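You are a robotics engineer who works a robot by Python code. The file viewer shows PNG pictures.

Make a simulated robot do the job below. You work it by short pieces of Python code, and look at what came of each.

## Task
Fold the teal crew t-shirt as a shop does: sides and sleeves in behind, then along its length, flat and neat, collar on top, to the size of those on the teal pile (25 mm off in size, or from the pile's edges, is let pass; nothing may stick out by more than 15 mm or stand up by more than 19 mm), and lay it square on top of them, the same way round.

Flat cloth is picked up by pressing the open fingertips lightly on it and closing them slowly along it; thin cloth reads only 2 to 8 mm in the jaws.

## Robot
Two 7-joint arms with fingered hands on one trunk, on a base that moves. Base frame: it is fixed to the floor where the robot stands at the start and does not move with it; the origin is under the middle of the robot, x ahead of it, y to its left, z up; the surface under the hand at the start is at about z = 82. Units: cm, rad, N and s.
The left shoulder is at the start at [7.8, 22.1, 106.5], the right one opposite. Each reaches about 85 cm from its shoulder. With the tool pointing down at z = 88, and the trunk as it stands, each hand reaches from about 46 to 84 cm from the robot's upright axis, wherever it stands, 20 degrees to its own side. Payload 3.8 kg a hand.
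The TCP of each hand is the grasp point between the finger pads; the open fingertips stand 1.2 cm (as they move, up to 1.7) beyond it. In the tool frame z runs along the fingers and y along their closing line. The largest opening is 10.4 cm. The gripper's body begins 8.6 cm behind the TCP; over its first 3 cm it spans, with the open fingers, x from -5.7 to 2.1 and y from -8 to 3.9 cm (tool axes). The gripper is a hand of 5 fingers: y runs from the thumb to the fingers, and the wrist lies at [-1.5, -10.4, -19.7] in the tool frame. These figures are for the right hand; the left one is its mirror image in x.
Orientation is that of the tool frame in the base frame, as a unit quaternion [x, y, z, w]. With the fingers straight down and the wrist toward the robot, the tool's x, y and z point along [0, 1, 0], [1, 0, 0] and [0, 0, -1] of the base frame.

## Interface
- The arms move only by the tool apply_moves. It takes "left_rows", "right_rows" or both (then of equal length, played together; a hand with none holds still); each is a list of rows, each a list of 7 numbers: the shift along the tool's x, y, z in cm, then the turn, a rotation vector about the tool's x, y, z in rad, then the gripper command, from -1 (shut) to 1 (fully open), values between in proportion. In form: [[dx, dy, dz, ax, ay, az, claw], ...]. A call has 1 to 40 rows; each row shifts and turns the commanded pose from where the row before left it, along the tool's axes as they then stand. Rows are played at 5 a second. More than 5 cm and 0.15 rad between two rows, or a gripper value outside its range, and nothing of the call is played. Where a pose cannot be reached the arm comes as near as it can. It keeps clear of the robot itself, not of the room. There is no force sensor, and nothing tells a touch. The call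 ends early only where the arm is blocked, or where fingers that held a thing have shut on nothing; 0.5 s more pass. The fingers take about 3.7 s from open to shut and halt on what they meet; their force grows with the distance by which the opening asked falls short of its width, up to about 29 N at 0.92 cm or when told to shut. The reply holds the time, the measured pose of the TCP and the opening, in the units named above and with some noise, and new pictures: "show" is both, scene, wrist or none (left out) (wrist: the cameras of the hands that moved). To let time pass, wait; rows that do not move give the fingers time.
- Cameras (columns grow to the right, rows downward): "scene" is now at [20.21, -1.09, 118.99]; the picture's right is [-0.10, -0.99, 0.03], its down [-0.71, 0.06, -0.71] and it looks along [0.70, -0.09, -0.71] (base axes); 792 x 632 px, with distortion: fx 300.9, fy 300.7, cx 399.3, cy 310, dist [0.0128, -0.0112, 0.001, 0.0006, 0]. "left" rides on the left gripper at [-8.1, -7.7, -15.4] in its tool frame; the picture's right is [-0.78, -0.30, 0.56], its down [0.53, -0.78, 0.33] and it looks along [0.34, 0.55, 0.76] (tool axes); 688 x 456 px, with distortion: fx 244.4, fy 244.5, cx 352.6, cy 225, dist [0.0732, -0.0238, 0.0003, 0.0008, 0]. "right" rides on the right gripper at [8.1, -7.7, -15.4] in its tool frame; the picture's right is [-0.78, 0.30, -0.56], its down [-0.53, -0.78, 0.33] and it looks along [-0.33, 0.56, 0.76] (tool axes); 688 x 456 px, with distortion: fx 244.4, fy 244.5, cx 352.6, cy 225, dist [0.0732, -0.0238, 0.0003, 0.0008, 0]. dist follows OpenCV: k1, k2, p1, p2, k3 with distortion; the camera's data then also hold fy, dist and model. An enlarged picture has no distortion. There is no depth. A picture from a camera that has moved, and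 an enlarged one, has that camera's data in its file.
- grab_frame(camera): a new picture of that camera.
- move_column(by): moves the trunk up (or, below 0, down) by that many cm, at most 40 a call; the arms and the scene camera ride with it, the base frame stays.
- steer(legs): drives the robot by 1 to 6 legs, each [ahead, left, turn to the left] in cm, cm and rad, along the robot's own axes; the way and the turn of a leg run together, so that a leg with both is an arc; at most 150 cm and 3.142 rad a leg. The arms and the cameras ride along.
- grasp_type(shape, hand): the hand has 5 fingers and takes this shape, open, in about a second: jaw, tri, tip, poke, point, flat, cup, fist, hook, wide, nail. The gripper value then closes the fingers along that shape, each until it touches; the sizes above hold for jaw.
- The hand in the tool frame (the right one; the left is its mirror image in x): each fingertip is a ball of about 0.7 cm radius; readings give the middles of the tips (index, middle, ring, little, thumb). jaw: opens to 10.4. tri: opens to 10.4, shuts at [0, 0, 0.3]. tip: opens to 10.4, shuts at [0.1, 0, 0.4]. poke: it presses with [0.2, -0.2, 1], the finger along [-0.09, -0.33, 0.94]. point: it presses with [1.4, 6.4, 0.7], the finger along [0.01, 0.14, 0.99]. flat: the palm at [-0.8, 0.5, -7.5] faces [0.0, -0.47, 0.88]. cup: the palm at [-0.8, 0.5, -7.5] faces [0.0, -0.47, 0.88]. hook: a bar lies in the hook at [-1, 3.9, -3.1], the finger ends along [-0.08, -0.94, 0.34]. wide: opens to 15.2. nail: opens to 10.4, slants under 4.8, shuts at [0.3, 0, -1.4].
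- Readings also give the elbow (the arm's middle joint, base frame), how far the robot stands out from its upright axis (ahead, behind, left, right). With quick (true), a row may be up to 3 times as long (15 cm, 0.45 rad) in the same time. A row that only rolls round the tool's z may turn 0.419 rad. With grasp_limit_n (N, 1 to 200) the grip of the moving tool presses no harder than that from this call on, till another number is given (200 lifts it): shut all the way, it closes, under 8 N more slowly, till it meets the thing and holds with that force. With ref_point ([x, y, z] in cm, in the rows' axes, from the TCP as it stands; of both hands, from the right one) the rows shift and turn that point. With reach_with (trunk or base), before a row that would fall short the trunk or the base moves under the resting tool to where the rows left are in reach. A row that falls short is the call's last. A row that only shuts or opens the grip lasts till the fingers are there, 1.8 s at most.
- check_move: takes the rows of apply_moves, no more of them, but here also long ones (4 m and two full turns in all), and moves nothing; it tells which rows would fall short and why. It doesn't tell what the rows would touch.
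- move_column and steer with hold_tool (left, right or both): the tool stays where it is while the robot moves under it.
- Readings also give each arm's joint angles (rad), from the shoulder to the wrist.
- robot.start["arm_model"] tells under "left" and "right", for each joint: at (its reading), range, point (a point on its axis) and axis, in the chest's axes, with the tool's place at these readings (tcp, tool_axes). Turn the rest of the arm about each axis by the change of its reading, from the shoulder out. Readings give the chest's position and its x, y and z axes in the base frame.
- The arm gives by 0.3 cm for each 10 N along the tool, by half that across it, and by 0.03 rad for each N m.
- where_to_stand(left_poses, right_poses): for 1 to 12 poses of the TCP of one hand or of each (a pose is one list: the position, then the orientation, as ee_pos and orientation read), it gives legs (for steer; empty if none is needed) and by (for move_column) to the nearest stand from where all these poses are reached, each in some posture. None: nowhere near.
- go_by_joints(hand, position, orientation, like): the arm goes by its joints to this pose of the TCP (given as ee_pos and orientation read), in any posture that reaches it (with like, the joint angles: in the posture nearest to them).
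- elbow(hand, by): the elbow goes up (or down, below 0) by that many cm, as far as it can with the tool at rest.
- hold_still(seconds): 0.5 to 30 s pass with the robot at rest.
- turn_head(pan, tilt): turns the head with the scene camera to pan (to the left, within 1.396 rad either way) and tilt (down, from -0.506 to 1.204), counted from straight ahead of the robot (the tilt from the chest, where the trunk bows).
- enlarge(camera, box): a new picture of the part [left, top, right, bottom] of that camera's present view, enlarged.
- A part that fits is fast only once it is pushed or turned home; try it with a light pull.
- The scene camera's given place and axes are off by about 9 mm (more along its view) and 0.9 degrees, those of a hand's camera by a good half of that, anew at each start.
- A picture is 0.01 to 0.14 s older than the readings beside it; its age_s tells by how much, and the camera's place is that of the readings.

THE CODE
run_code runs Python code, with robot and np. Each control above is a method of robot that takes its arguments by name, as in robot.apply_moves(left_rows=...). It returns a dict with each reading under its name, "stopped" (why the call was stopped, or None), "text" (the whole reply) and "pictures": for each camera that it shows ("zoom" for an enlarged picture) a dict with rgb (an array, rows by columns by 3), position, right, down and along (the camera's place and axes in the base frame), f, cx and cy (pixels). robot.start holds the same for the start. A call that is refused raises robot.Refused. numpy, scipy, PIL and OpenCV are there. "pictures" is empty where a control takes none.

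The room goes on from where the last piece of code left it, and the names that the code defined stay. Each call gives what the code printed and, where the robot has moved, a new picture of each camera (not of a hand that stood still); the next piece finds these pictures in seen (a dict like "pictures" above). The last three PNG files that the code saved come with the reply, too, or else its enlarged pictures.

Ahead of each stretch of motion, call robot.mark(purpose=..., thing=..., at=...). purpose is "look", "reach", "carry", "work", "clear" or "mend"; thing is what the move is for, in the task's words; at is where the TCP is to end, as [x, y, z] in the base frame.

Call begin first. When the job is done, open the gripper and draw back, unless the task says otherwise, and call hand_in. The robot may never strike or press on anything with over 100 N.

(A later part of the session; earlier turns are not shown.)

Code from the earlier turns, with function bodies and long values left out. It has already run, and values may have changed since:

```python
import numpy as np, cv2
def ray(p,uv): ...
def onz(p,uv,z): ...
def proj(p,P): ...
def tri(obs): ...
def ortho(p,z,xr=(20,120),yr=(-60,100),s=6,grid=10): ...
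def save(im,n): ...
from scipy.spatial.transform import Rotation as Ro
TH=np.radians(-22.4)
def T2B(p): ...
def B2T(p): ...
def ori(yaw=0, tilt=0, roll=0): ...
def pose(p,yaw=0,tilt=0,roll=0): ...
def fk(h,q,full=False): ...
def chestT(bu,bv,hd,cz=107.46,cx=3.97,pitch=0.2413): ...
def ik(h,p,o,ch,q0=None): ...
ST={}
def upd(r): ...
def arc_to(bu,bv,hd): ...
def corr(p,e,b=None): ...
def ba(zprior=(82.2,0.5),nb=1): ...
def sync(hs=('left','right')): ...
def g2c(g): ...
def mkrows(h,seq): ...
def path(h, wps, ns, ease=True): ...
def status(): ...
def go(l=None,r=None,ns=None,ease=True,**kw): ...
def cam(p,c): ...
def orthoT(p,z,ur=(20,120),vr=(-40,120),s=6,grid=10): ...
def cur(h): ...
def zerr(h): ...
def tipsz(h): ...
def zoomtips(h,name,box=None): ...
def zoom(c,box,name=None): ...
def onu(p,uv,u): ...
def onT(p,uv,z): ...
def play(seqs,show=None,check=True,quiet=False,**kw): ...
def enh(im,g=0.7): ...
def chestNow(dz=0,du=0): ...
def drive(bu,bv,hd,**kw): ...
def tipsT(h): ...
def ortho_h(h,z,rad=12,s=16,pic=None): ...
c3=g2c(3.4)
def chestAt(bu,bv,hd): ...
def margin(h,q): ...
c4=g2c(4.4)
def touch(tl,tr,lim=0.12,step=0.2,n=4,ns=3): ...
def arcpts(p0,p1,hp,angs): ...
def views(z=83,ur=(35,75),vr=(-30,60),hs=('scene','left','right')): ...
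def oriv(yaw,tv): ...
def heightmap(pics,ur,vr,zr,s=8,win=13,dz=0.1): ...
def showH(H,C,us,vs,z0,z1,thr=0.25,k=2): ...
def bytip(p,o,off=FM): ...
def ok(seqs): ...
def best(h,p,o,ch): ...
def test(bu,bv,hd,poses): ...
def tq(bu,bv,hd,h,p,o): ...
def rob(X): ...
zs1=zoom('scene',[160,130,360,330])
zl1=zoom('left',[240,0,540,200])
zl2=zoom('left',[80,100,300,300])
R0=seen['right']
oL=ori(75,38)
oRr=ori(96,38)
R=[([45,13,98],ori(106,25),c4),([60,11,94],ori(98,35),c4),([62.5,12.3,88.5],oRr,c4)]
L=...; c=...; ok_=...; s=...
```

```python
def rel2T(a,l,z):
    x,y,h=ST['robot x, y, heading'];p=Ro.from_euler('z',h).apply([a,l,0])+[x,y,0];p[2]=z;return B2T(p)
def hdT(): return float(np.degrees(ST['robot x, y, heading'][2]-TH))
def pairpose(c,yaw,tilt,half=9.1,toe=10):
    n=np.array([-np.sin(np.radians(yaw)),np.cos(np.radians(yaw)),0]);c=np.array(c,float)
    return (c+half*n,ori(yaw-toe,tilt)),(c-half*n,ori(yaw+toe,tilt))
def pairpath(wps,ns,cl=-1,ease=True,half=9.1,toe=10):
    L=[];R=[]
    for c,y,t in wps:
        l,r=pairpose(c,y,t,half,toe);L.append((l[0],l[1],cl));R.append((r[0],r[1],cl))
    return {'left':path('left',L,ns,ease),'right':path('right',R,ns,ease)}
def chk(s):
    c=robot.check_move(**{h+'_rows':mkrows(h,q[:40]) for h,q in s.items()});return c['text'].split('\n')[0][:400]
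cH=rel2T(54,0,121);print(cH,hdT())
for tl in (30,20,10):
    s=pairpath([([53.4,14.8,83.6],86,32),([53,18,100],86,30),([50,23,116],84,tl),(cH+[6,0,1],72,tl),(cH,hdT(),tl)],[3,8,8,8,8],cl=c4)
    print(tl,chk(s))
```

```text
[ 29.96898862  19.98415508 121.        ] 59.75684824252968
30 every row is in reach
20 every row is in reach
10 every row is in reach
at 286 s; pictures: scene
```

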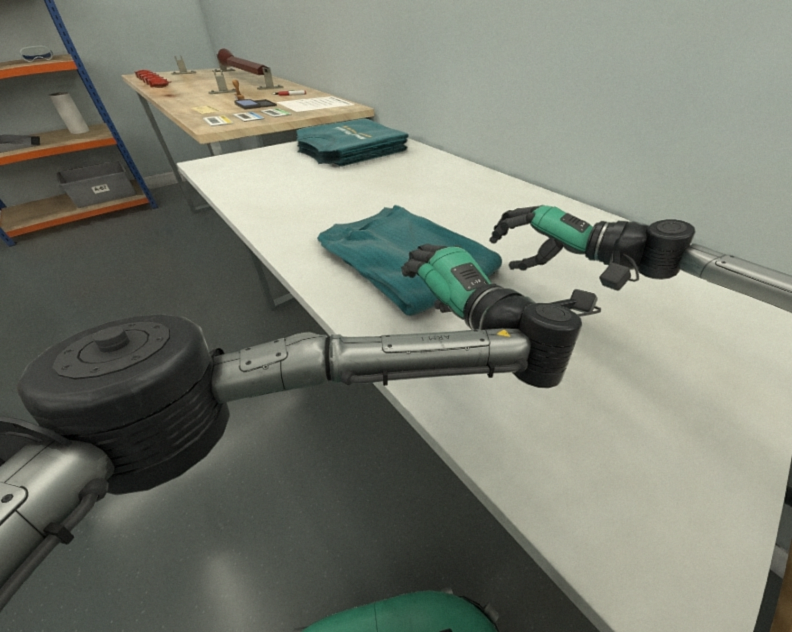

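```python
oL=ori(76,32);oRr=ori(96,32)
go(l=[([44.5,14.6,86],ori(76,34),c4),([44.6,14.95,84.45],oL,c4)],r=[([62.4,13.5,86],ori(96,34),c4),([62.4,13.85,84.45],oRr,c4)],ns=[3,3])
print(tipsT('left').round(2),tipsT('right').round(2))
za=zoom('left',[280,190,440,350]);zb=zoom('right',[260,190,420,350])
save(np.hstack([enh(za['rgb']),enh(zb['rgb'])]),'a.png')
```

```text
left at [44.63 14.79 84.65] err [ 0.03 -0.16  0.2 ] rot [ 0.     0.001 -0.003] gap 4.35 tipz [85.83 85.75 86.25 87.34 82.96]
right at [62.39 13.71 84.67] err [-0.01 -0.14  0.22] rot [ 0.003 -0.001 -0.   ] gap 4.42 tipz [85.86 86.03 86.23 87.37 82.85]
[[45.85 17.21 85.83]
 [44.2  17.61 85.75]
 [42.49 17.99 86.25]
 [41.07 17.81 87.34]
 [44.08 12.75 82.96]] [[61.56 16.33 85.86]
 [63.22 16.55 86.03]
 [64.95 16.51 86.23]
 [66.35 16.09 87.37]
 [62.7  11.44 82.85]]
at 287 s; pictures: scene, right, left, a.png
```

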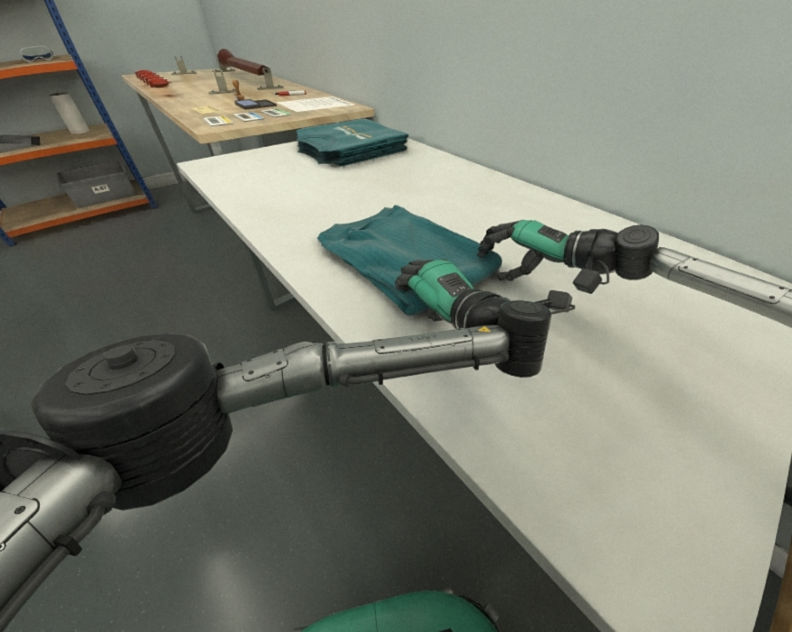

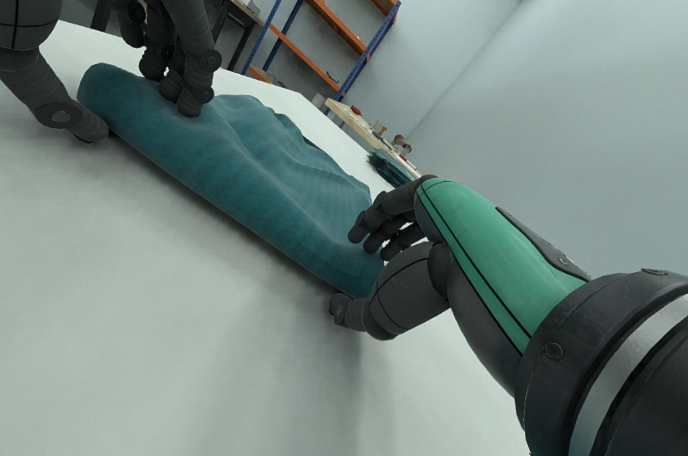

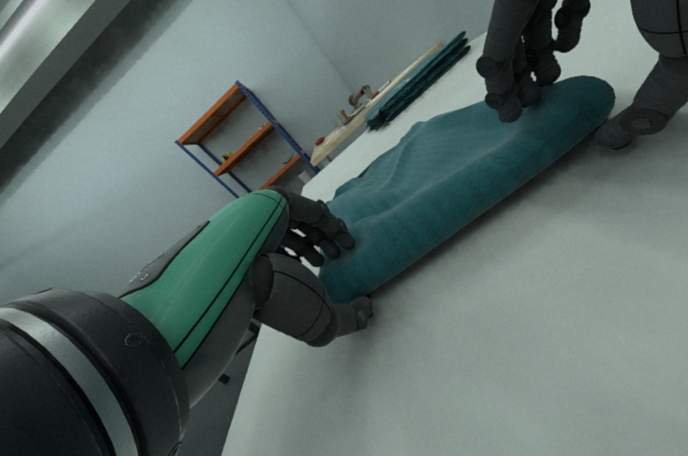

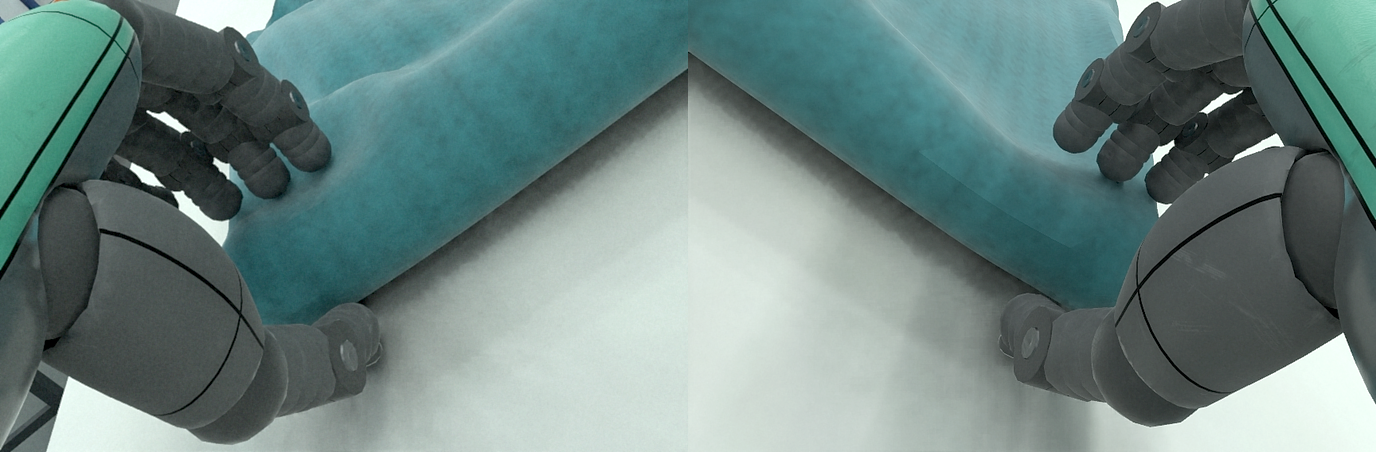

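```python
go(l=[([44.65,15.15,84.0],ori(76,30),g2c(2.4)),([44.7,15.3,83.75],ori(76,28),-1),([44.7,15.3,83.75],ori(76,28),-1)],
   r=[([62.38,14.05,84.0],ori(96,30),g2c(2.4)),([62.36,14.2,83.75],ori(96,28),-1),([62.36,14.2,83.75],ori(96,28),-1)],ns=[4,6,3],ease=False)
print(tipsT('left').round(2),tipsT('right').round(2))
za=zoom('left',[280,190,440,350]);zb=zoom('right',[260,190,420,350])
save(np.hstack([enh(za['rgb']),enh(zb['rgb'])]),'a.png')
```

```text
left at [44.69 15.25 83.91] err [-0.01 -0.05  0.16] rot [ 0.002 -0.003  0.002] gap 0.92 tipz [84.27 84.24 84.21 85.39 83.96]
right at [62.33 14.11 83.94] err [-0.03 -0.09  0.19] rot [0.001 0.002 0.003] gap 0.94 tipz [84.36 84.13 84.33 85.42 83.87]
[[45.88 16.49 84.27]
 [43.83 17.02 84.24]
 [42.3  16.7  84.21]
 [40.62 16.57 85.39]
 [45.08 15.02 83.96]] [[61.79 15.61 84.36]
 [63.28 15.6  84.13]
 [65.06 15.24 84.33]
 [66.49 14.87 85.42]
 [62.18 13.79 83.87]]
at 290 s; pictures: scene, right, left, a.png
```

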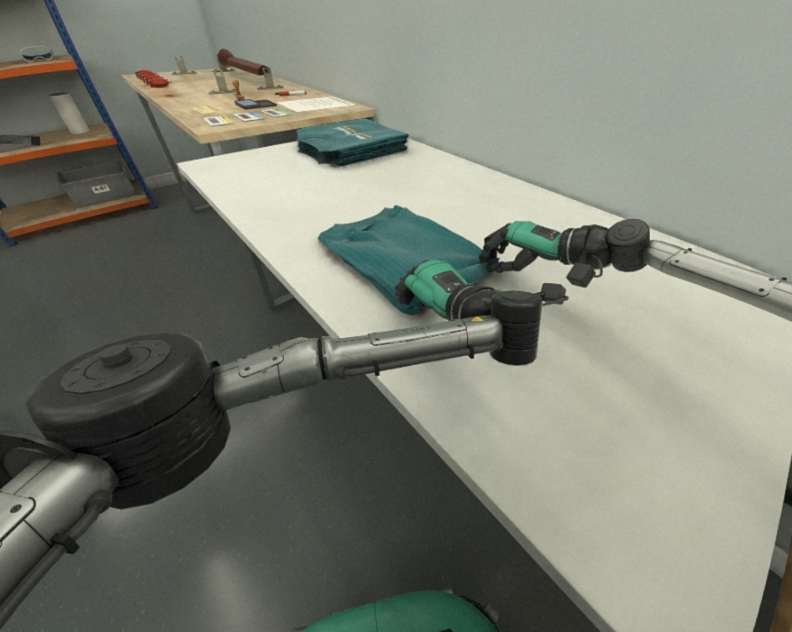

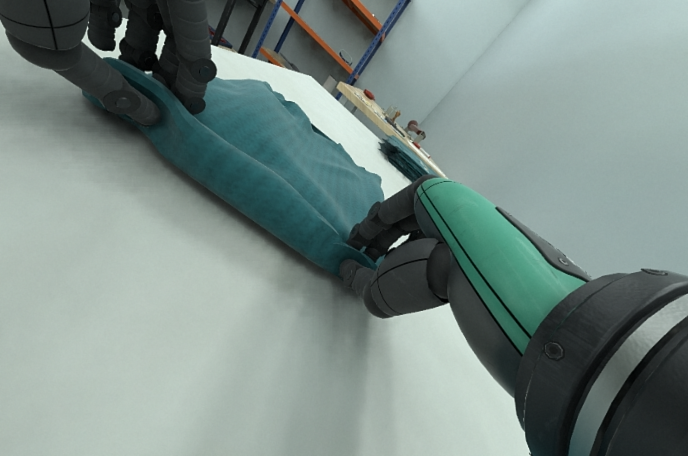

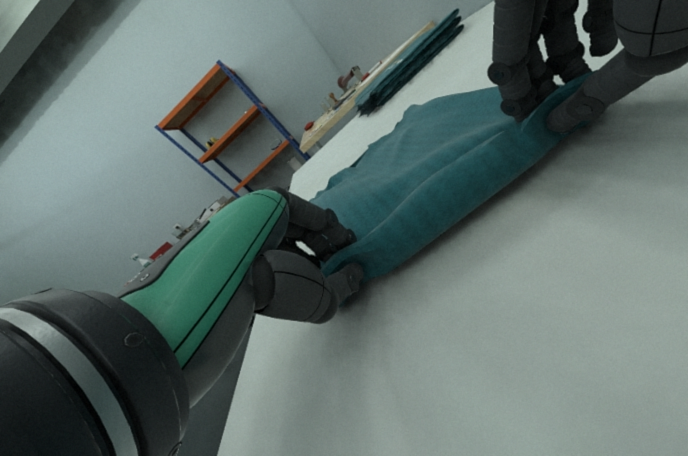

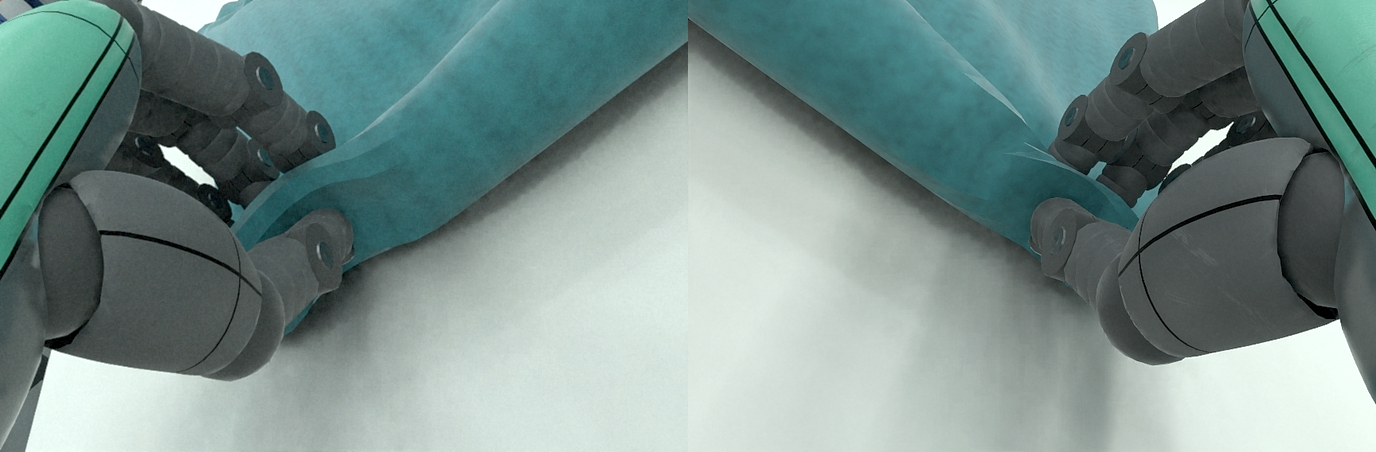

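```python
R0c=cam(R0,'right');print('black legs',onT(R0c,(108,128),0).round(0),onT(R0c,(42,40),0).round(0),onT(R0c,(283,125),0).round(0),'wood leg',onT(cam(zs1,'scene'),(437,567),0).round(1))
robot.mark(purpose="carry", thing="folded teal t-shirt, to turn it face up", at=list(map(float,T2B([85,55,85]))))
HALF=9.05
cH=rel2T(54,0,122.5)
s=pairpath([([53.4,16,92],86,28),([52.8,20,106],86,24),([51,24,117],85,20),([46,24,122.5],80,20),(cH,hdT(),20)],[6,7,7,6,12],half=HALF)
print(chk(s))
play(s)
print(ST['left_joint angles'],ST['right_joint angles'])
```

```text
black legs [[-80.  57.   0.]] [[-131.   58.    0.]] [[-79. 164.   0.]] wood leg [[ 45.2 121.5   0. ]]
every row is in reach
STOPPED stopped in row 31 (right hand): the arm was blocked; the commanded pose is now the measured one t: 297.0
left_ee_pos: [40.68, 10.7, 122.39]
left_orientation: [0.406, 0.897, 0.162, 0.071]
left_finger_gap: 0.78
left_shape: jaw
left_fingertips: [[-0.86, 1.48, 0.39], [1.06, 1.18, 0.38], [2.68, 0.6, -0.02], [4.34, 0.79, -1.13], [-0.57, -0.03, -0.09]]
left_joint angles: [2.391, 0.274, -1.386, 1.36, 1.133, -1.597, 1.086]
left_elbow: [1.31, 15.3, 122.79]
right_ee_pos: [55.2, 0.11, 122.46]
right_orientation: [0.242, 0.954, 0.171, 0.043]
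right_finger_gap: 0.18
right_shape: jaw
right_fingertips: [[1.54, 1.27, 0.44], [-1.13, 0.96, 0.49], [-2.83, 0.5, 0.04], [-4.26, 0.53, -1.22], [0.85, -0.35, 0.08]]
right_joint angles: [2.438, 0.757, -1.571, 1.302, 1.721, -1.115, 0.211]
right_elbow: [38.11, -41.2, 120.1]
left joints allow a turn about the tool's z of: [1.745, -1.047]
right joints allow a turn about the tool's z of: [1.92, -1.047]
trunk travel left (down, up): [-15.3, 30.4]
robot x, y, heading: [-7.59, -25.71, 0.652]
stands out: [70.0, 37.0, 34.0, 47.0]
chest position: [-4.1, -23.26, 107.46]
chest axes: [[0.7708, 0.5903, -0.2397], [-0.6078, 0.7941, 0.0013], [0.1912, 0.1447, 0.9708]]
head pan, tilt: [-0.199, 0.548]
stopped in row 31 (right hand): the arm was blocked; the commanded pose is now the measured one
Traceback (most recent call last):
  File "code122", line 7, in <module>
    play(s)
    ~~~~^^^
  File "code19", line 13, in play
    if r['stopped']: print('STOPPED',r['stopped'],r['text']);raise RuntimeError('stopped')
                                                             ^^^^^^^^^^^^^^^^^^^^^^^^^^^^^
RuntimeError: stopped
at 297 s; pictures: scene, right, left
```

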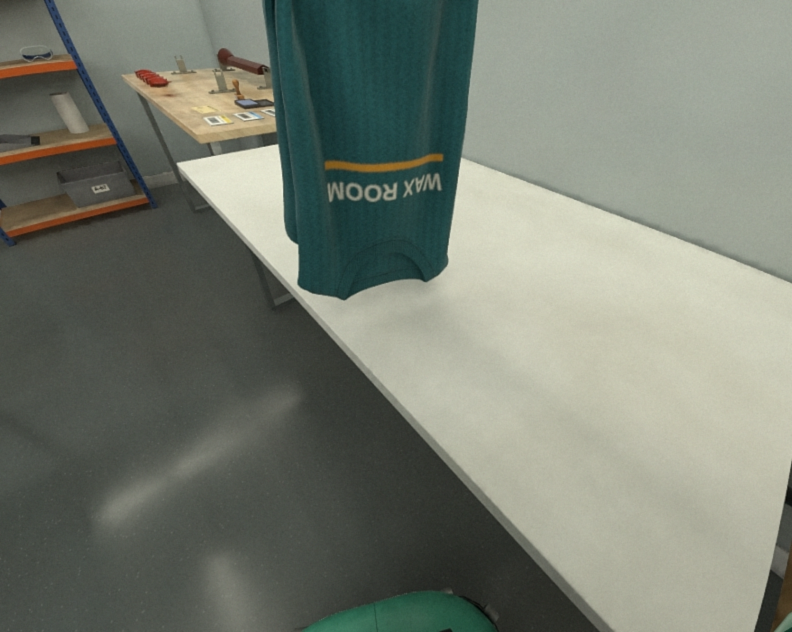

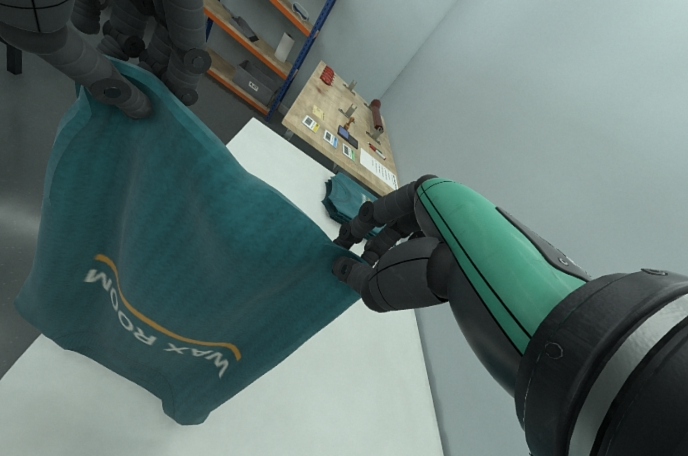

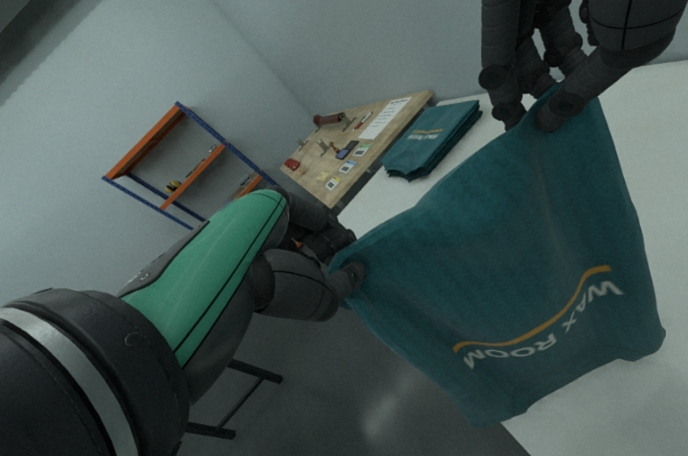

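```python
sync(('left','right'));status()
for h in ('left','right'):
    o=Ro.from_quat(ST[h+'_orientation']);y=B2T(o.apply([0,1,0]));z=B2T(o.apply([0,0,1]))
    print(h,'yaw',np.degrees(np.arctan2(y[1],y[0])).round(1),'tilt',np.degrees(np.arcsin(y[2])).round(1),'cam',B2T(seen[h]['position']).round(1),'margin',margin(h,np.array(ST[h+'_joint angles'])).round(2))
print(np.linalg.norm(np.array(seen['left']['position'])-seen['right']['position']))
print([ (B2T(s['left'][i][0]).round(1),B2T(s['right'][i][0]).round(1)) for i in (28,29,30,31)])
print([j['range'] for j in robot.start['arm_model']['right']['joints']] if isinstance(robot.start['arm_model']['right'],dict) and 'joints' in robot.start['arm_model']['right'] else robot.start['arm_model']['right'])
```

```text
left at [ 33.53  25.39 122.39] err [0. 0. 0.] rot [0. 0. 0.] gap 0.78 tipz [122.54 122.45 122.63 123.74 122.46]
right at [ 50.99  21.14 122.46] err [0. 0. 0.] rot [0. 0. 0.] gap 0.18 tipz [122.49 122.33 122.59 123.79 122.26]
left yaw 63.6 tilt 20.4 cam [ 35.3  10.5 134.1] margin [0.58 0.68 1.18 1.15 1.73 0.41 1.92]
right yaw 83.9 tilt 20.3 cam [ 41.6   9.6 134.2] margin [0.53 1.16 0.99 1.21 1.14 0.89 2.79]
6.366686736443057
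[(array([ 33.5,  25.5, 122.5]), array([ 51. ,  21.3, 122.5])), (array([ 32.3,  25.5, 122.5]), array([ 49.6,  20.8, 122.5])), (array([ 31.1,  25.4, 122.5]), array([ 48.2,  20.3, 122.5])), (array([ 29.8,  25.4, 122.5]), array([ 46.7,  19.6, 122.5]))]
{'at': [2.59251, 1.14302, -1.51756, 2.05076, 1.70903, -1.70431, 0.91996], 'range': [[-1.15192, 2.96706], [-0.40143, 2.56563], [-2.56563, 2.56563], [0.03491, 2.51327], [-2.86234, 2.86234], [-2.00713, 2.00713], [-3.00197, 3.00197]], 'point': [[3.96, -15.2, 0.02], [3.96, -22.11, 0.02], [5.86, -30.08, 3.12], [11.55, -47.45, 12.73], [15.64, -41.01, 20.52], [21.89, -23.44, 32.76], [26.13, -23.44, 29.25]], 'axis': [[0.0, -1.0, 0.0], [0.8532, 0.0, -0.5216], [0.2163, -0.9099, 0.3539], [-0.8772, -0.022, 0.4796], [0.2803, 0.7876, 0.5488], [0.507, -0.6069, 0.6121], [0.7706, 0.0009, -0.6373]], 'slides': [False, False, False, False, False, False, False], 'tcp': [36.63, -21.92, 15.99], 'tool_axes': [[0.0001, 1.0, 0.0016], [0.9727, -0.0005, 0.2319], [0.2319, 0.0015, -0.9727]]}
at 297 s; pictures: none, as the robot has not moved
```

```python
def pairpose(c,yaw,tilt,half=9.05,toe=12,roll=6):
    n=np.array([-np.sin(np.radians(yaw)),np.cos(np.radians(yaw)),0]);c=np.array(c,float)
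    return (c+half*n,ori(yaw-toe,tilt,-roll)),(c-half*n,ori(yaw+toe,tilt,roll))
def pairpath(wps,ns,cl=-1,ease=True,**kw):
    L=[];R=[]
    for c,y,t in wps:
        l,r=pairpose(c,y,t,**kw);L.append((l[0],l[1],cl));R.append((r[0],r[1],cl))
    return {'left':path('left',L,ns,ease),'right':path('right',R,ns,ease)}
def camsep(s):
    return np.round([np.linalg.norm(a[0]+a[1].apply([-8.1,-7.7,-15.4])-b[0]-b[1].apply([8.1,-7.7,-15.4])) for a,b in zip(s['left'],s['right'])],1)
c0=(cur('left')+cur('right'))/2
s=pairpath([(c0+[-1.5,-0.2,0.1],74.5,20),(cH,hdT(),20)],[3,9])
print(camsep(s),chk(s))
play(s)
print(ST['left_joint angles'],ST['right_joint angles'])
for tl in (20,10,0,-10):
    l,r_=pairpose([52,55,117],0,tl);l2,r2=pairpose([85,55,85],0,tl)
    print(tl,test(9,55,0,[('left',*l),('right',*r_),('left',*l2),('right',*r2)]))
```

```text
[ 7.2  8.5 10.2 10.8 10.8 10.8 10.8 10.8 10.8 10.8 10.8 10.8] every row is in reach
left at [ 21.95  24.46 122.61] err [-0.21 -0.08  0.11] rot [-0.002  0.003  0.002] gap 0.76 tipz [122.83 122.54 122.57 123.51 122.75]
right at [ 37.62  15.45 122.52] err [-0.17  0.03  0.02] rot [ 0.001 -0.001  0.002] gap 0.02 tipz [122.58 122.25 122.26 123.32 122.34]
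[2.281, 0.768, -1.173, 1.777, 1.384, -1.464, 0.866] [2.608, 0.81, -1.576, 1.778, 1.569, -1.25, 0.892]
20 [0.27, 0.27, 0.96, 0.96]
10 [0.41, 0.41, 0.87, 0.87]
0 [0.31, 0.31, 0.72, 0.72]
-10 [0.32, 0.32, -0.1, -0.1]
at 302 s; pictures: scene, right, left
```

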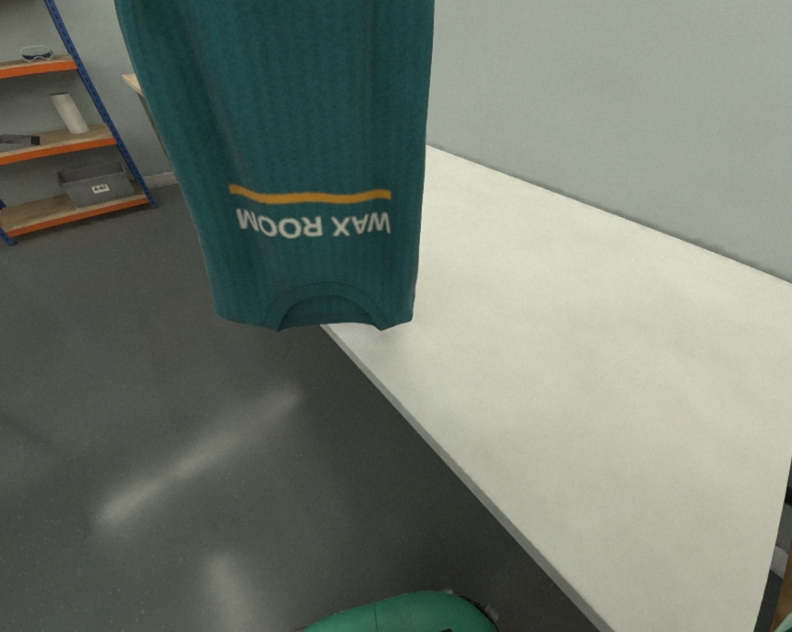

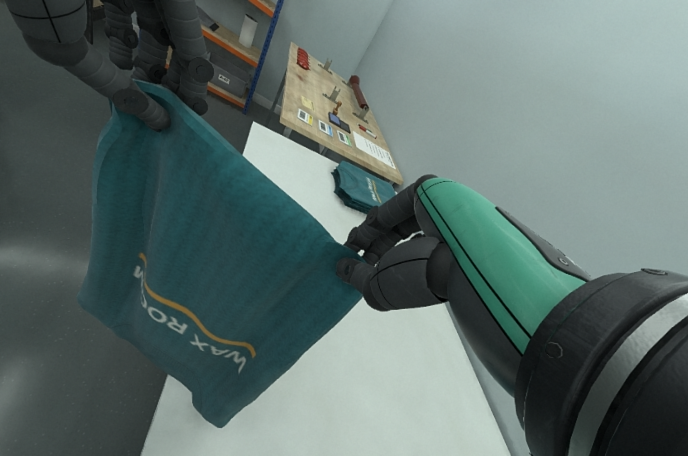

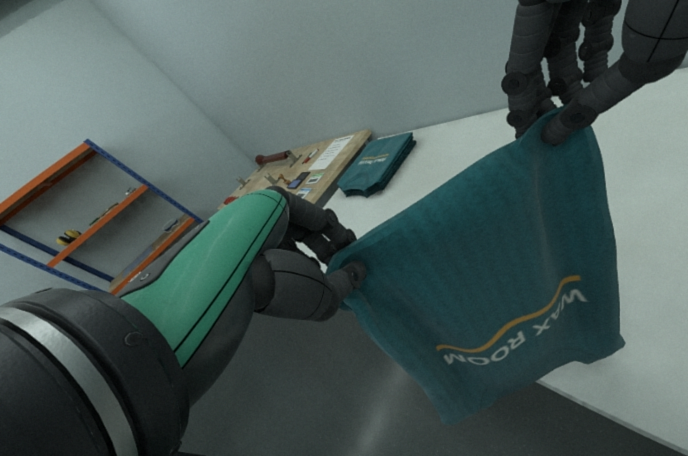

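```python
za=zoom('scene',[190,230,440,360]);zb=zoom('right',[60,200,290,440]);zc=zoom('left',[400,280,650,440])
save(np.vstack([np.hstack([enh(zb['rgb']),enh(zc['rgb'])]),np.pad(enh(za['rgb']),((0,0),(0,1376-792),(0,0)))]),'a.png')
zd=zoom('right',[60,50,240,170]);ze=zoom('left',[480,70,630,170])
save(np.hstack([enh(zd['rgb']),enh(ze['rgb'])]),'b.png')
print([z_['rgb'].shape for z_ in (za,zb,zc,zd,ze)])
```

```text
[(632, 792, 3), (452, 688, 3), (452, 688, 3), (452, 688, 3), (452, 688, 3)]
at 303 s; pictures: a.png, b.png
```

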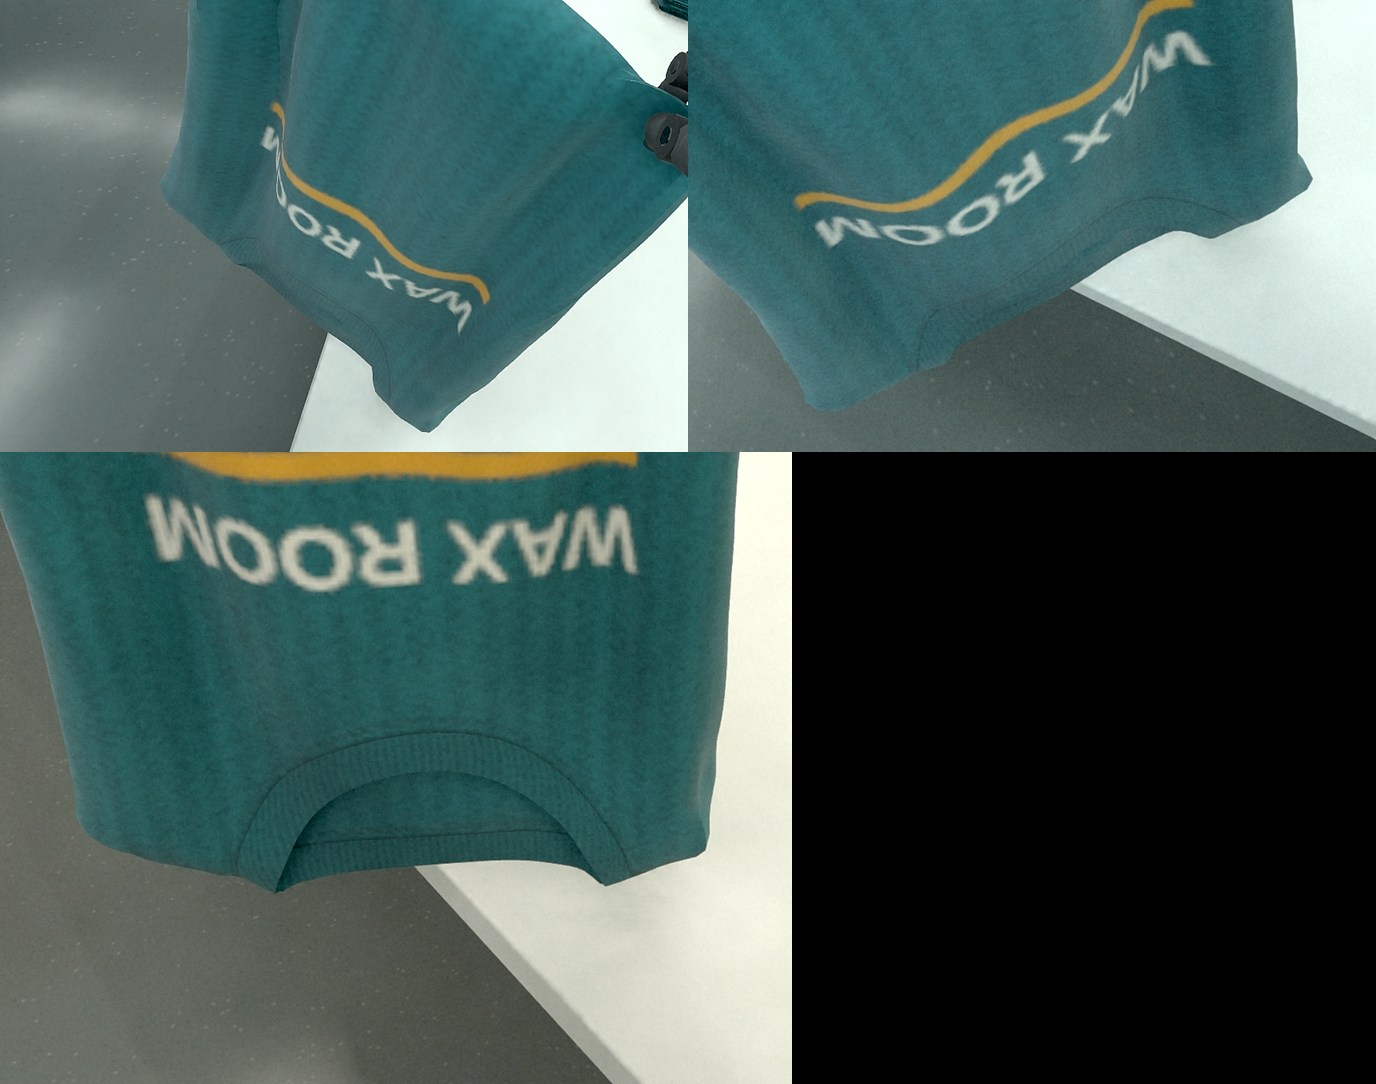

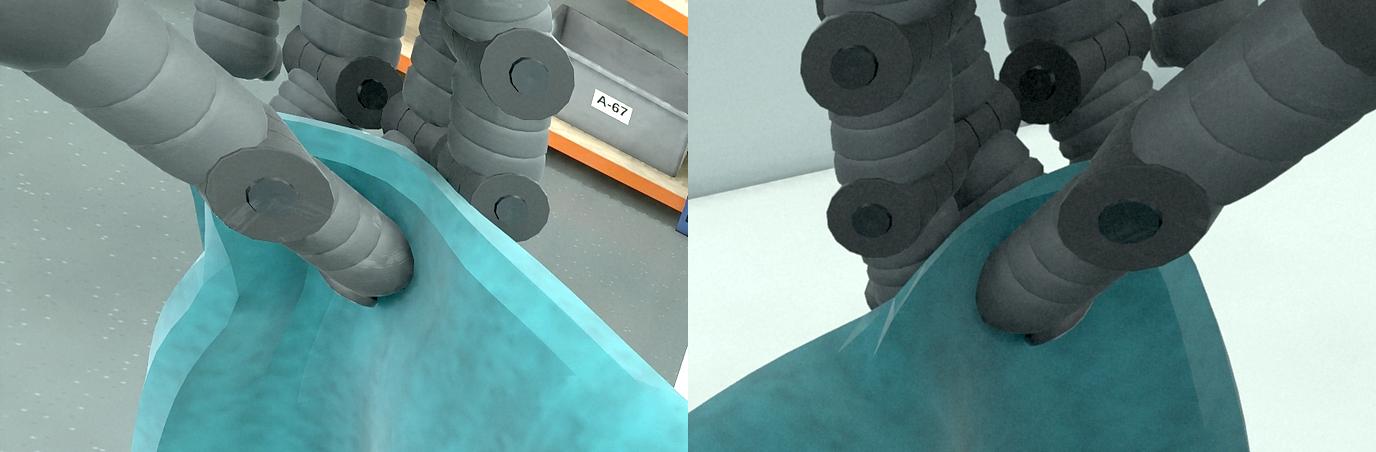

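```python
A=cam(za,'scene');Bq=cam(zb,'right');Cq=cam(zc,'left')
for nm,obs in [('neck L',[(A,(276,892-452)),(Bq,(232,263))]),('neck R',[(A,(606,885-452)),(Cq,(1212-688,238))]),('sh R',[(A,(706,850-452)),(Bq,(428,431)),(Cq,(1312-688,180))]),('W top',[(A,(637,573-452)),(Bq,(462,331)),(Cq,(1210-688,65))]),('M top',[(A,(157,561-452)),(Bq,(260,149)),(Cq,(828-688,249))])]:
    X,e=tri(obs);print(nm,B2T(X).round(2),np.array(e))
D=cam(zd,'right');Eq=cam(ze,'left')
# crest heights: rays against the vertical plane through both grips
pl,pr=np.array(ST['left_ee_pos']),np.array(ST['right_ee_pos']);nrm=np.cross(pl-pr,[0,0,1]);nrm/=np.linalg.norm(nrm)
def onpl(p,uv,off=0):
    d=ray(p,uv)[0];t=((pl+off*nrm-p['position'])@nrm)/(d@nrm);return B2T(p['position']+t*d).round(2)
print('crest L',onpl(D,(400,160)),onpl(D,(400,160),0.5),'crest R',onpl(Eq,(1020-688,195)),onpl(Eq,(1020-688,195),0.5))
Lc=cam(seen['left'],'left');Rc=cam(seen['right'],'right')
print('crest mid',[ (onpl(Lc,(450,178),o),onpl(Rc,(255,168),o)) for o in (0,1,2)])
```

```text
neck L [21.54 23.12 84.88] [0.05 0.05]
neck R [33.87 14.03 84.29] [0.01 0.01]
sh R [37.55 11.09 86.72] [0.04 0.11 0.11]
W top [ 35.44  14.01 100.71] [0.07 0.2  0.2 ]
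M top [ 22.06  23.88 101.41] [0.18 0.15 0.04]
crest L [ 22.78  23.98 124.78] [ 22.62  24.65 124.43] crest R [ 37.71  15.4  122.99] [ 38.39  15.59 122.57]
crest mid [(array([ 30.82,  19.36, 123.82]), array([ 28.84,  20.5 , 124.24])), (array([ 31.69,  20.01, 123.03]), array([ 28.95,  21.59, 123.48])), (array([ 32.57,  20.66, 122.23]), array([ 29.06,  22.68, 122.73]))]
at 303 s; pictures: none, as the robot has not moved
```

```python
s=pairpath([(rel2T(42,0,122.8),hdT(),12)],[8])
print(camsep(s),chk(s))
play(s)
r=upd(robot.turn_head(pan=0,tilt=0.6))
t0=ST['t']
r=drive(10.5,55,0);print(ST['t']-t0)
sync(('left','right'))
```

```text
[10.7 10.7 10.5 10.4 10.3 10.2 10.1 10. ] every row is in reach
left at [ 15.91  14.11 122.82] err [-0.19 -0.07  0.02] rot [ 0.003 -0.001  0.002] gap 0.76 tipz [122.84 122.59 122.7  123.65 122.97]
right at [ 31.61   5.1  122.84] err [-0.13  0.04  0.04] rot [ 0.002 -0.001  0.004] gap 0.02 tipz [122.72 122.41 122.55 123.61 122.71]
base [ 9.82 57.32] -0.06 None
left at [ 51.77  66.58 122.8 ] err [-0.06  0.26  0.  ] rot [ 0.001 -0.002  0.003] gap 0.76 tipz [122.82 122.58 122.68 123.63 122.96]
right at [ 51.76  48.45 122.83] err [-0.05  0.23  0.03] rot [-0.    -0.001  0.005] gap 0.02 tipz [122.71 122.44 122.53 123.6  122.73]
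5.100000000000023
at 312 s; pictures: scene, right, left
```

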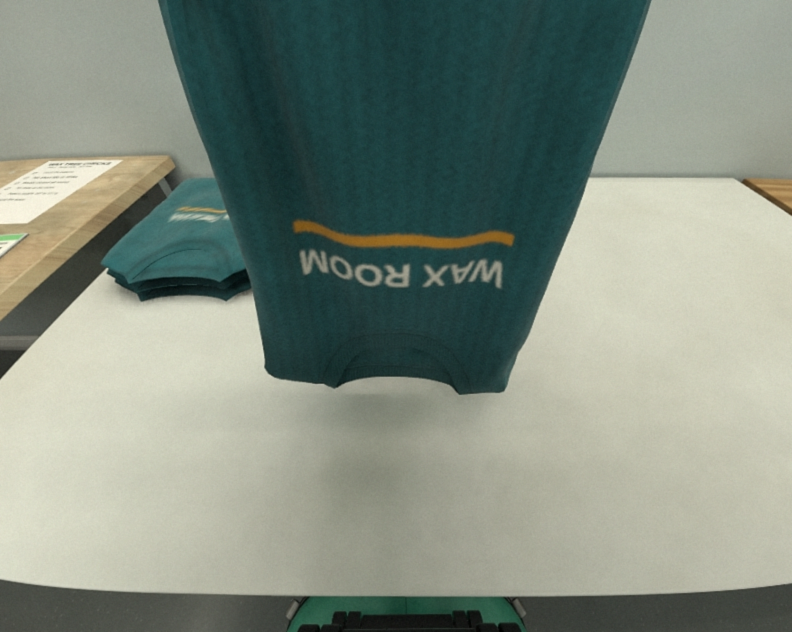

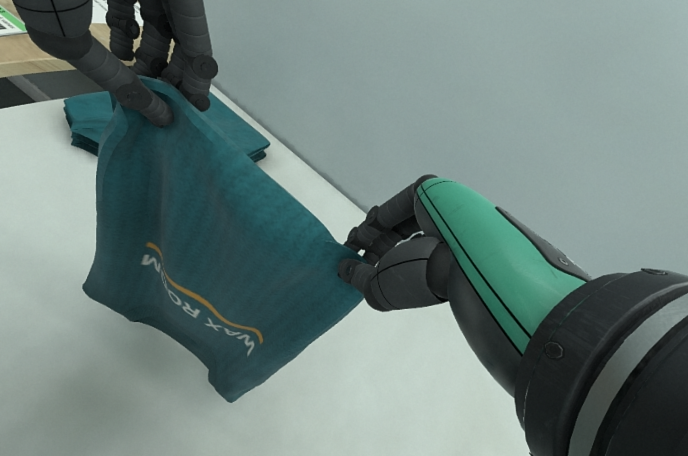

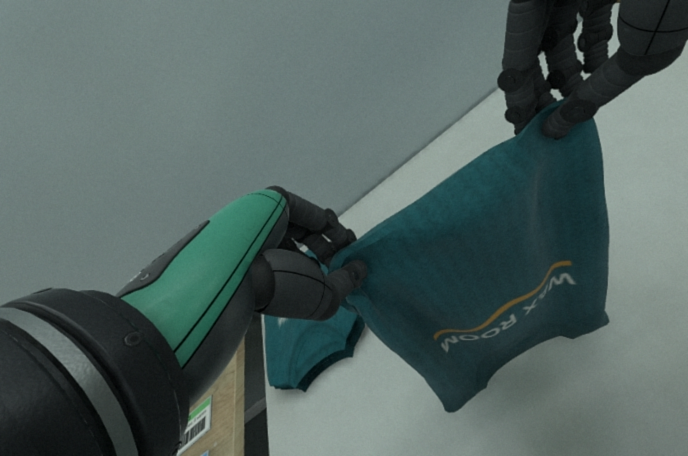

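```python
VC=57.5
s=pairpath([([53,VC,120.2],0,12),([58,VC,116.3],0,12),([71,VC,103.2],0,10),([84,VC,90.3],0,8),([89.5,VC,85.3],0,8)],[3,4,9,9,5])
print(camsep(s).min(),chk(s))
s1={h:q[:14] for h,q in s.items()};s2={h:q[14:] for h,q in s.items()}
play(s1)
```

```text
9.6 every row is in reach
left at [ 67.89  66.49 106.35] err [-0.11 -0.06  0.06] rot [-0.002 -0.004  0.003] gap 0.76 tipz [106.33 106.1  106.2  107.15 106.51]
right at [ 67.96  48.44 106.37] err [-0.04 -0.01  0.08] rot [ 0.004 -0.004  0.005] gap 0.02 tipz [106.22 105.96 106.06 107.12 106.27]
at 317 s; pictures: scene, right, left
```

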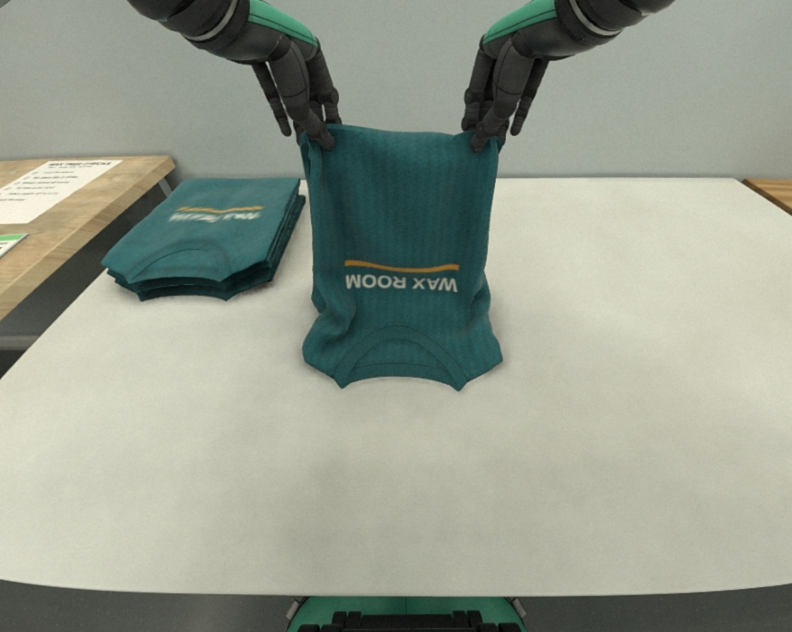

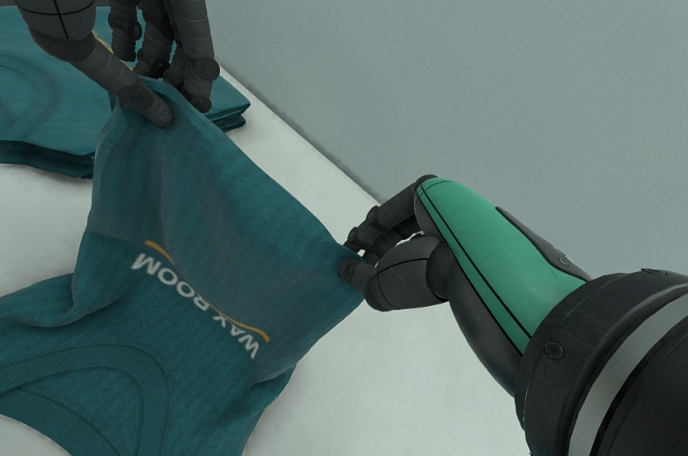

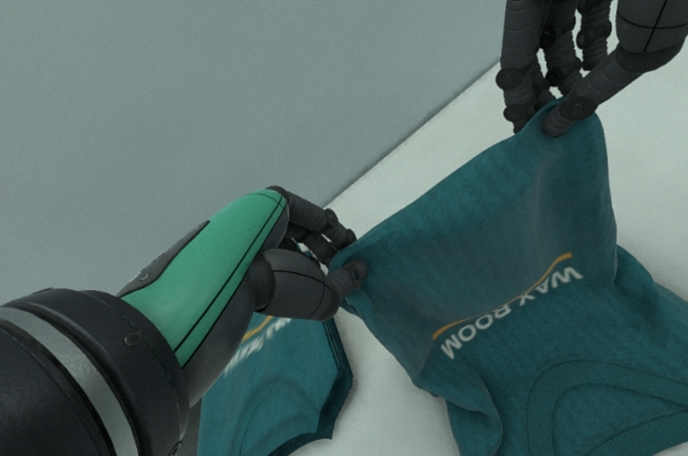

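```python
s=pairpath([([77,VC,100],0,11),([86.5,VC,90],0,12),([91,VC,85.4],0,13)],[6,7,5])
print(camsep(s).min(),chk(s))
play(s)
P,im=views(84,(48,100),(38,78))
save(im,'v.png')
za=zoom('scene',[280,190,520,400]);save(enh(za['rgb']),'a.png')
```

```text
9.9 every row is in reach
left at [90.92 66.61 85.48] err [-0.08  0.06  0.08] rot [ 0.002 -0.001 -0.001] gap 0.76 tipz [85.52 85.27 85.37 86.32 85.64]
right at [90.99 48.41 85.42] err [-0.01 -0.04  0.02] rot [-0.001 -0.001  0.001] gap 0.02 tipz [85.32 85.05 85.13 86.2  85.31]
at 322 s; pictures: scene, right, left, v.png, a.png
```

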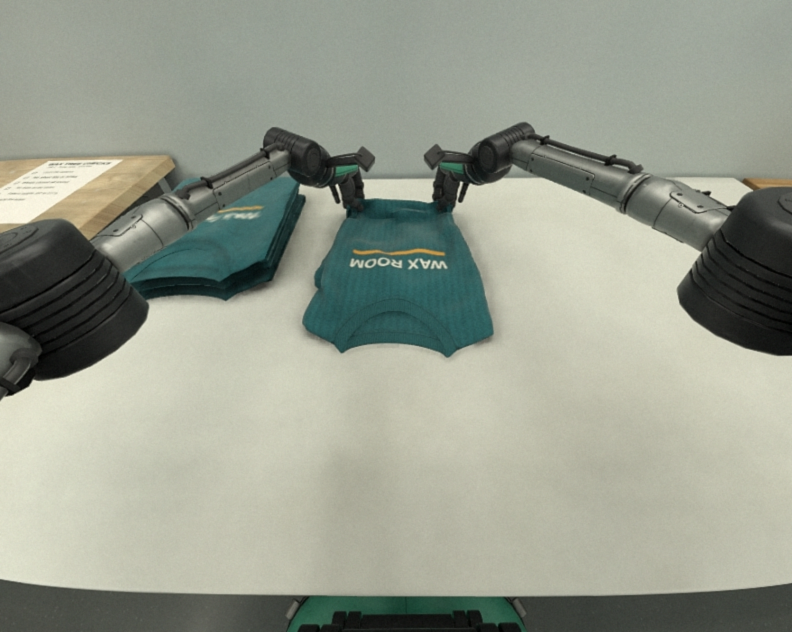

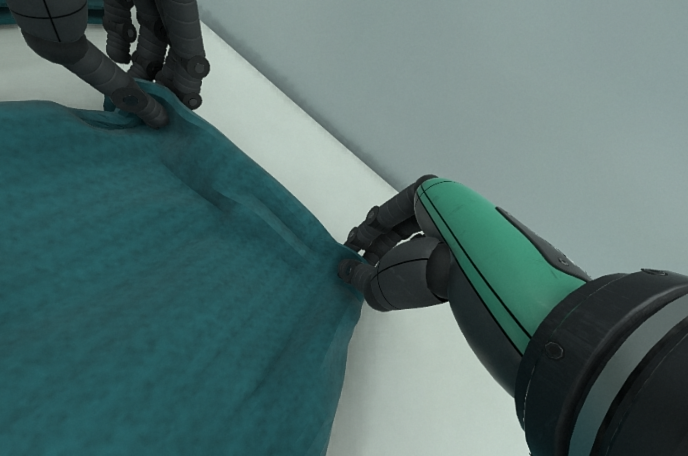

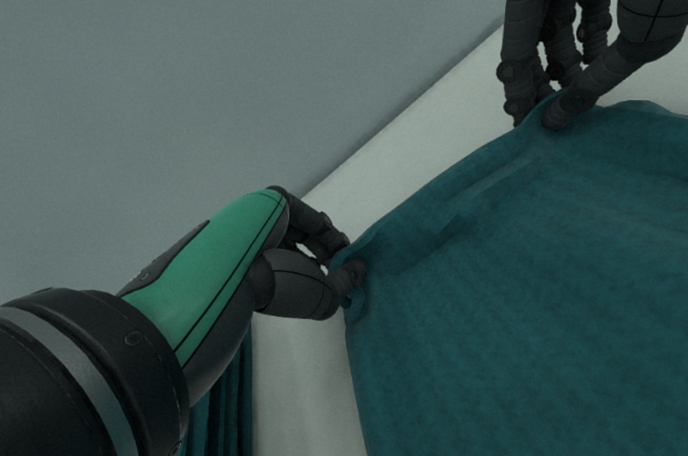

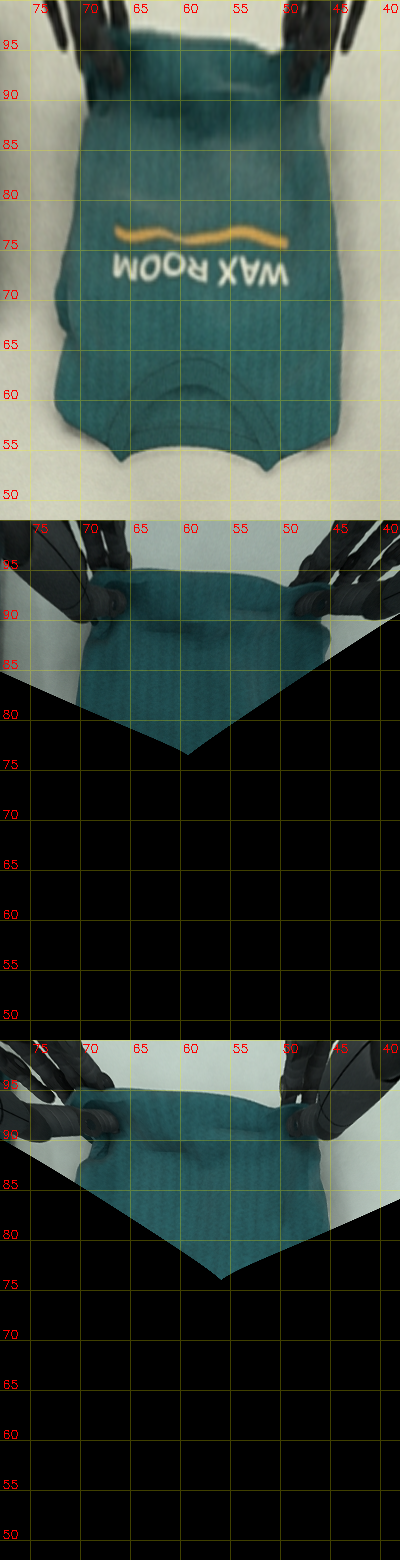

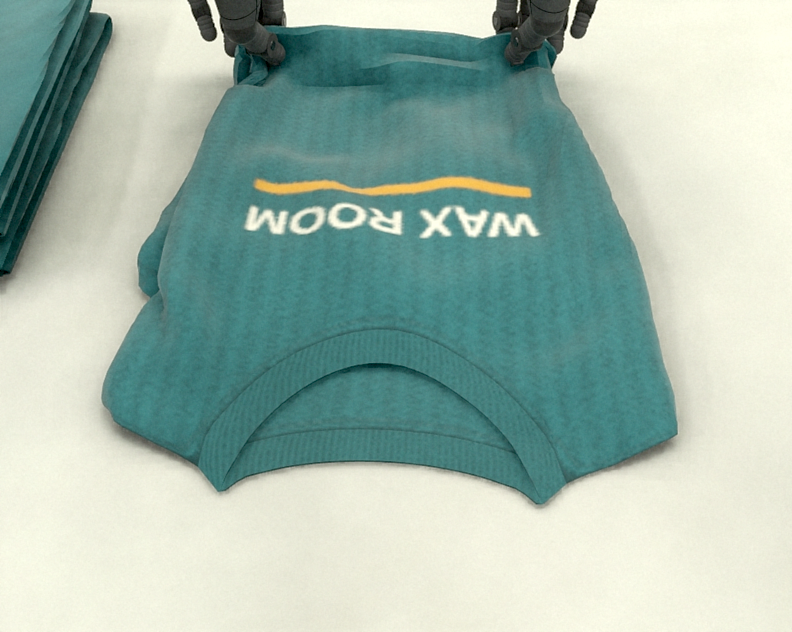

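```python
robot.mark(purpose="clear", thing="fold of the teal t-shirt", at=list(map(float,T2B([90,66.5,94]))))
def pairpath2(wps,ns,ease=True):
    L=[];R=[]
    for c,y,t,cl,kw in wps:
        l,r=pairpose(c,y,t,**kw);L.append((l[0],l[1],cl));R.append((r[0],r[1],cl))
    return {'left':path('left',L,ns,ease),'right':path('right',R,ns,ease)}
s=pairpath2([([92.6,VC,85.9],0,19,c3,{}),([96.3,VC,86.3],0,27,c3,dict(half=9.3)),([96.5,VC,90],0,27,c3,dict(half=9.4)),([89,VC,95],0,18,c4,dict(half=9.6))],[6,5,3,4],ease=False)
print(camsep(s).min(),chk(s))
play(s)
P,im=views(84,(48,100),(38,78))
save(np.hstack(np.split(im,3)),'v.png')
za=zoom('scene',[280,190,520,400]);save(enh(za['rgb']),'a.png')
```

```text
10.2 every row is in reach
left at [88.93 67.2  95.04] err [-0.07  0.1   0.04] rot [ 0.    -0.005  0.004] gap 4.21 tipz [95.56 95.47 95.72 96.73 93.8 ]
right at [88.92 47.86 95.06] err [-0.08 -0.04  0.06] rot [-0.005 -0.007 -0.   ] gap 4.26 tipz [95.66 95.45 95.69 96.87 93.86]
at 326 s; pictures: scene, right, left, v.png, a.png
```

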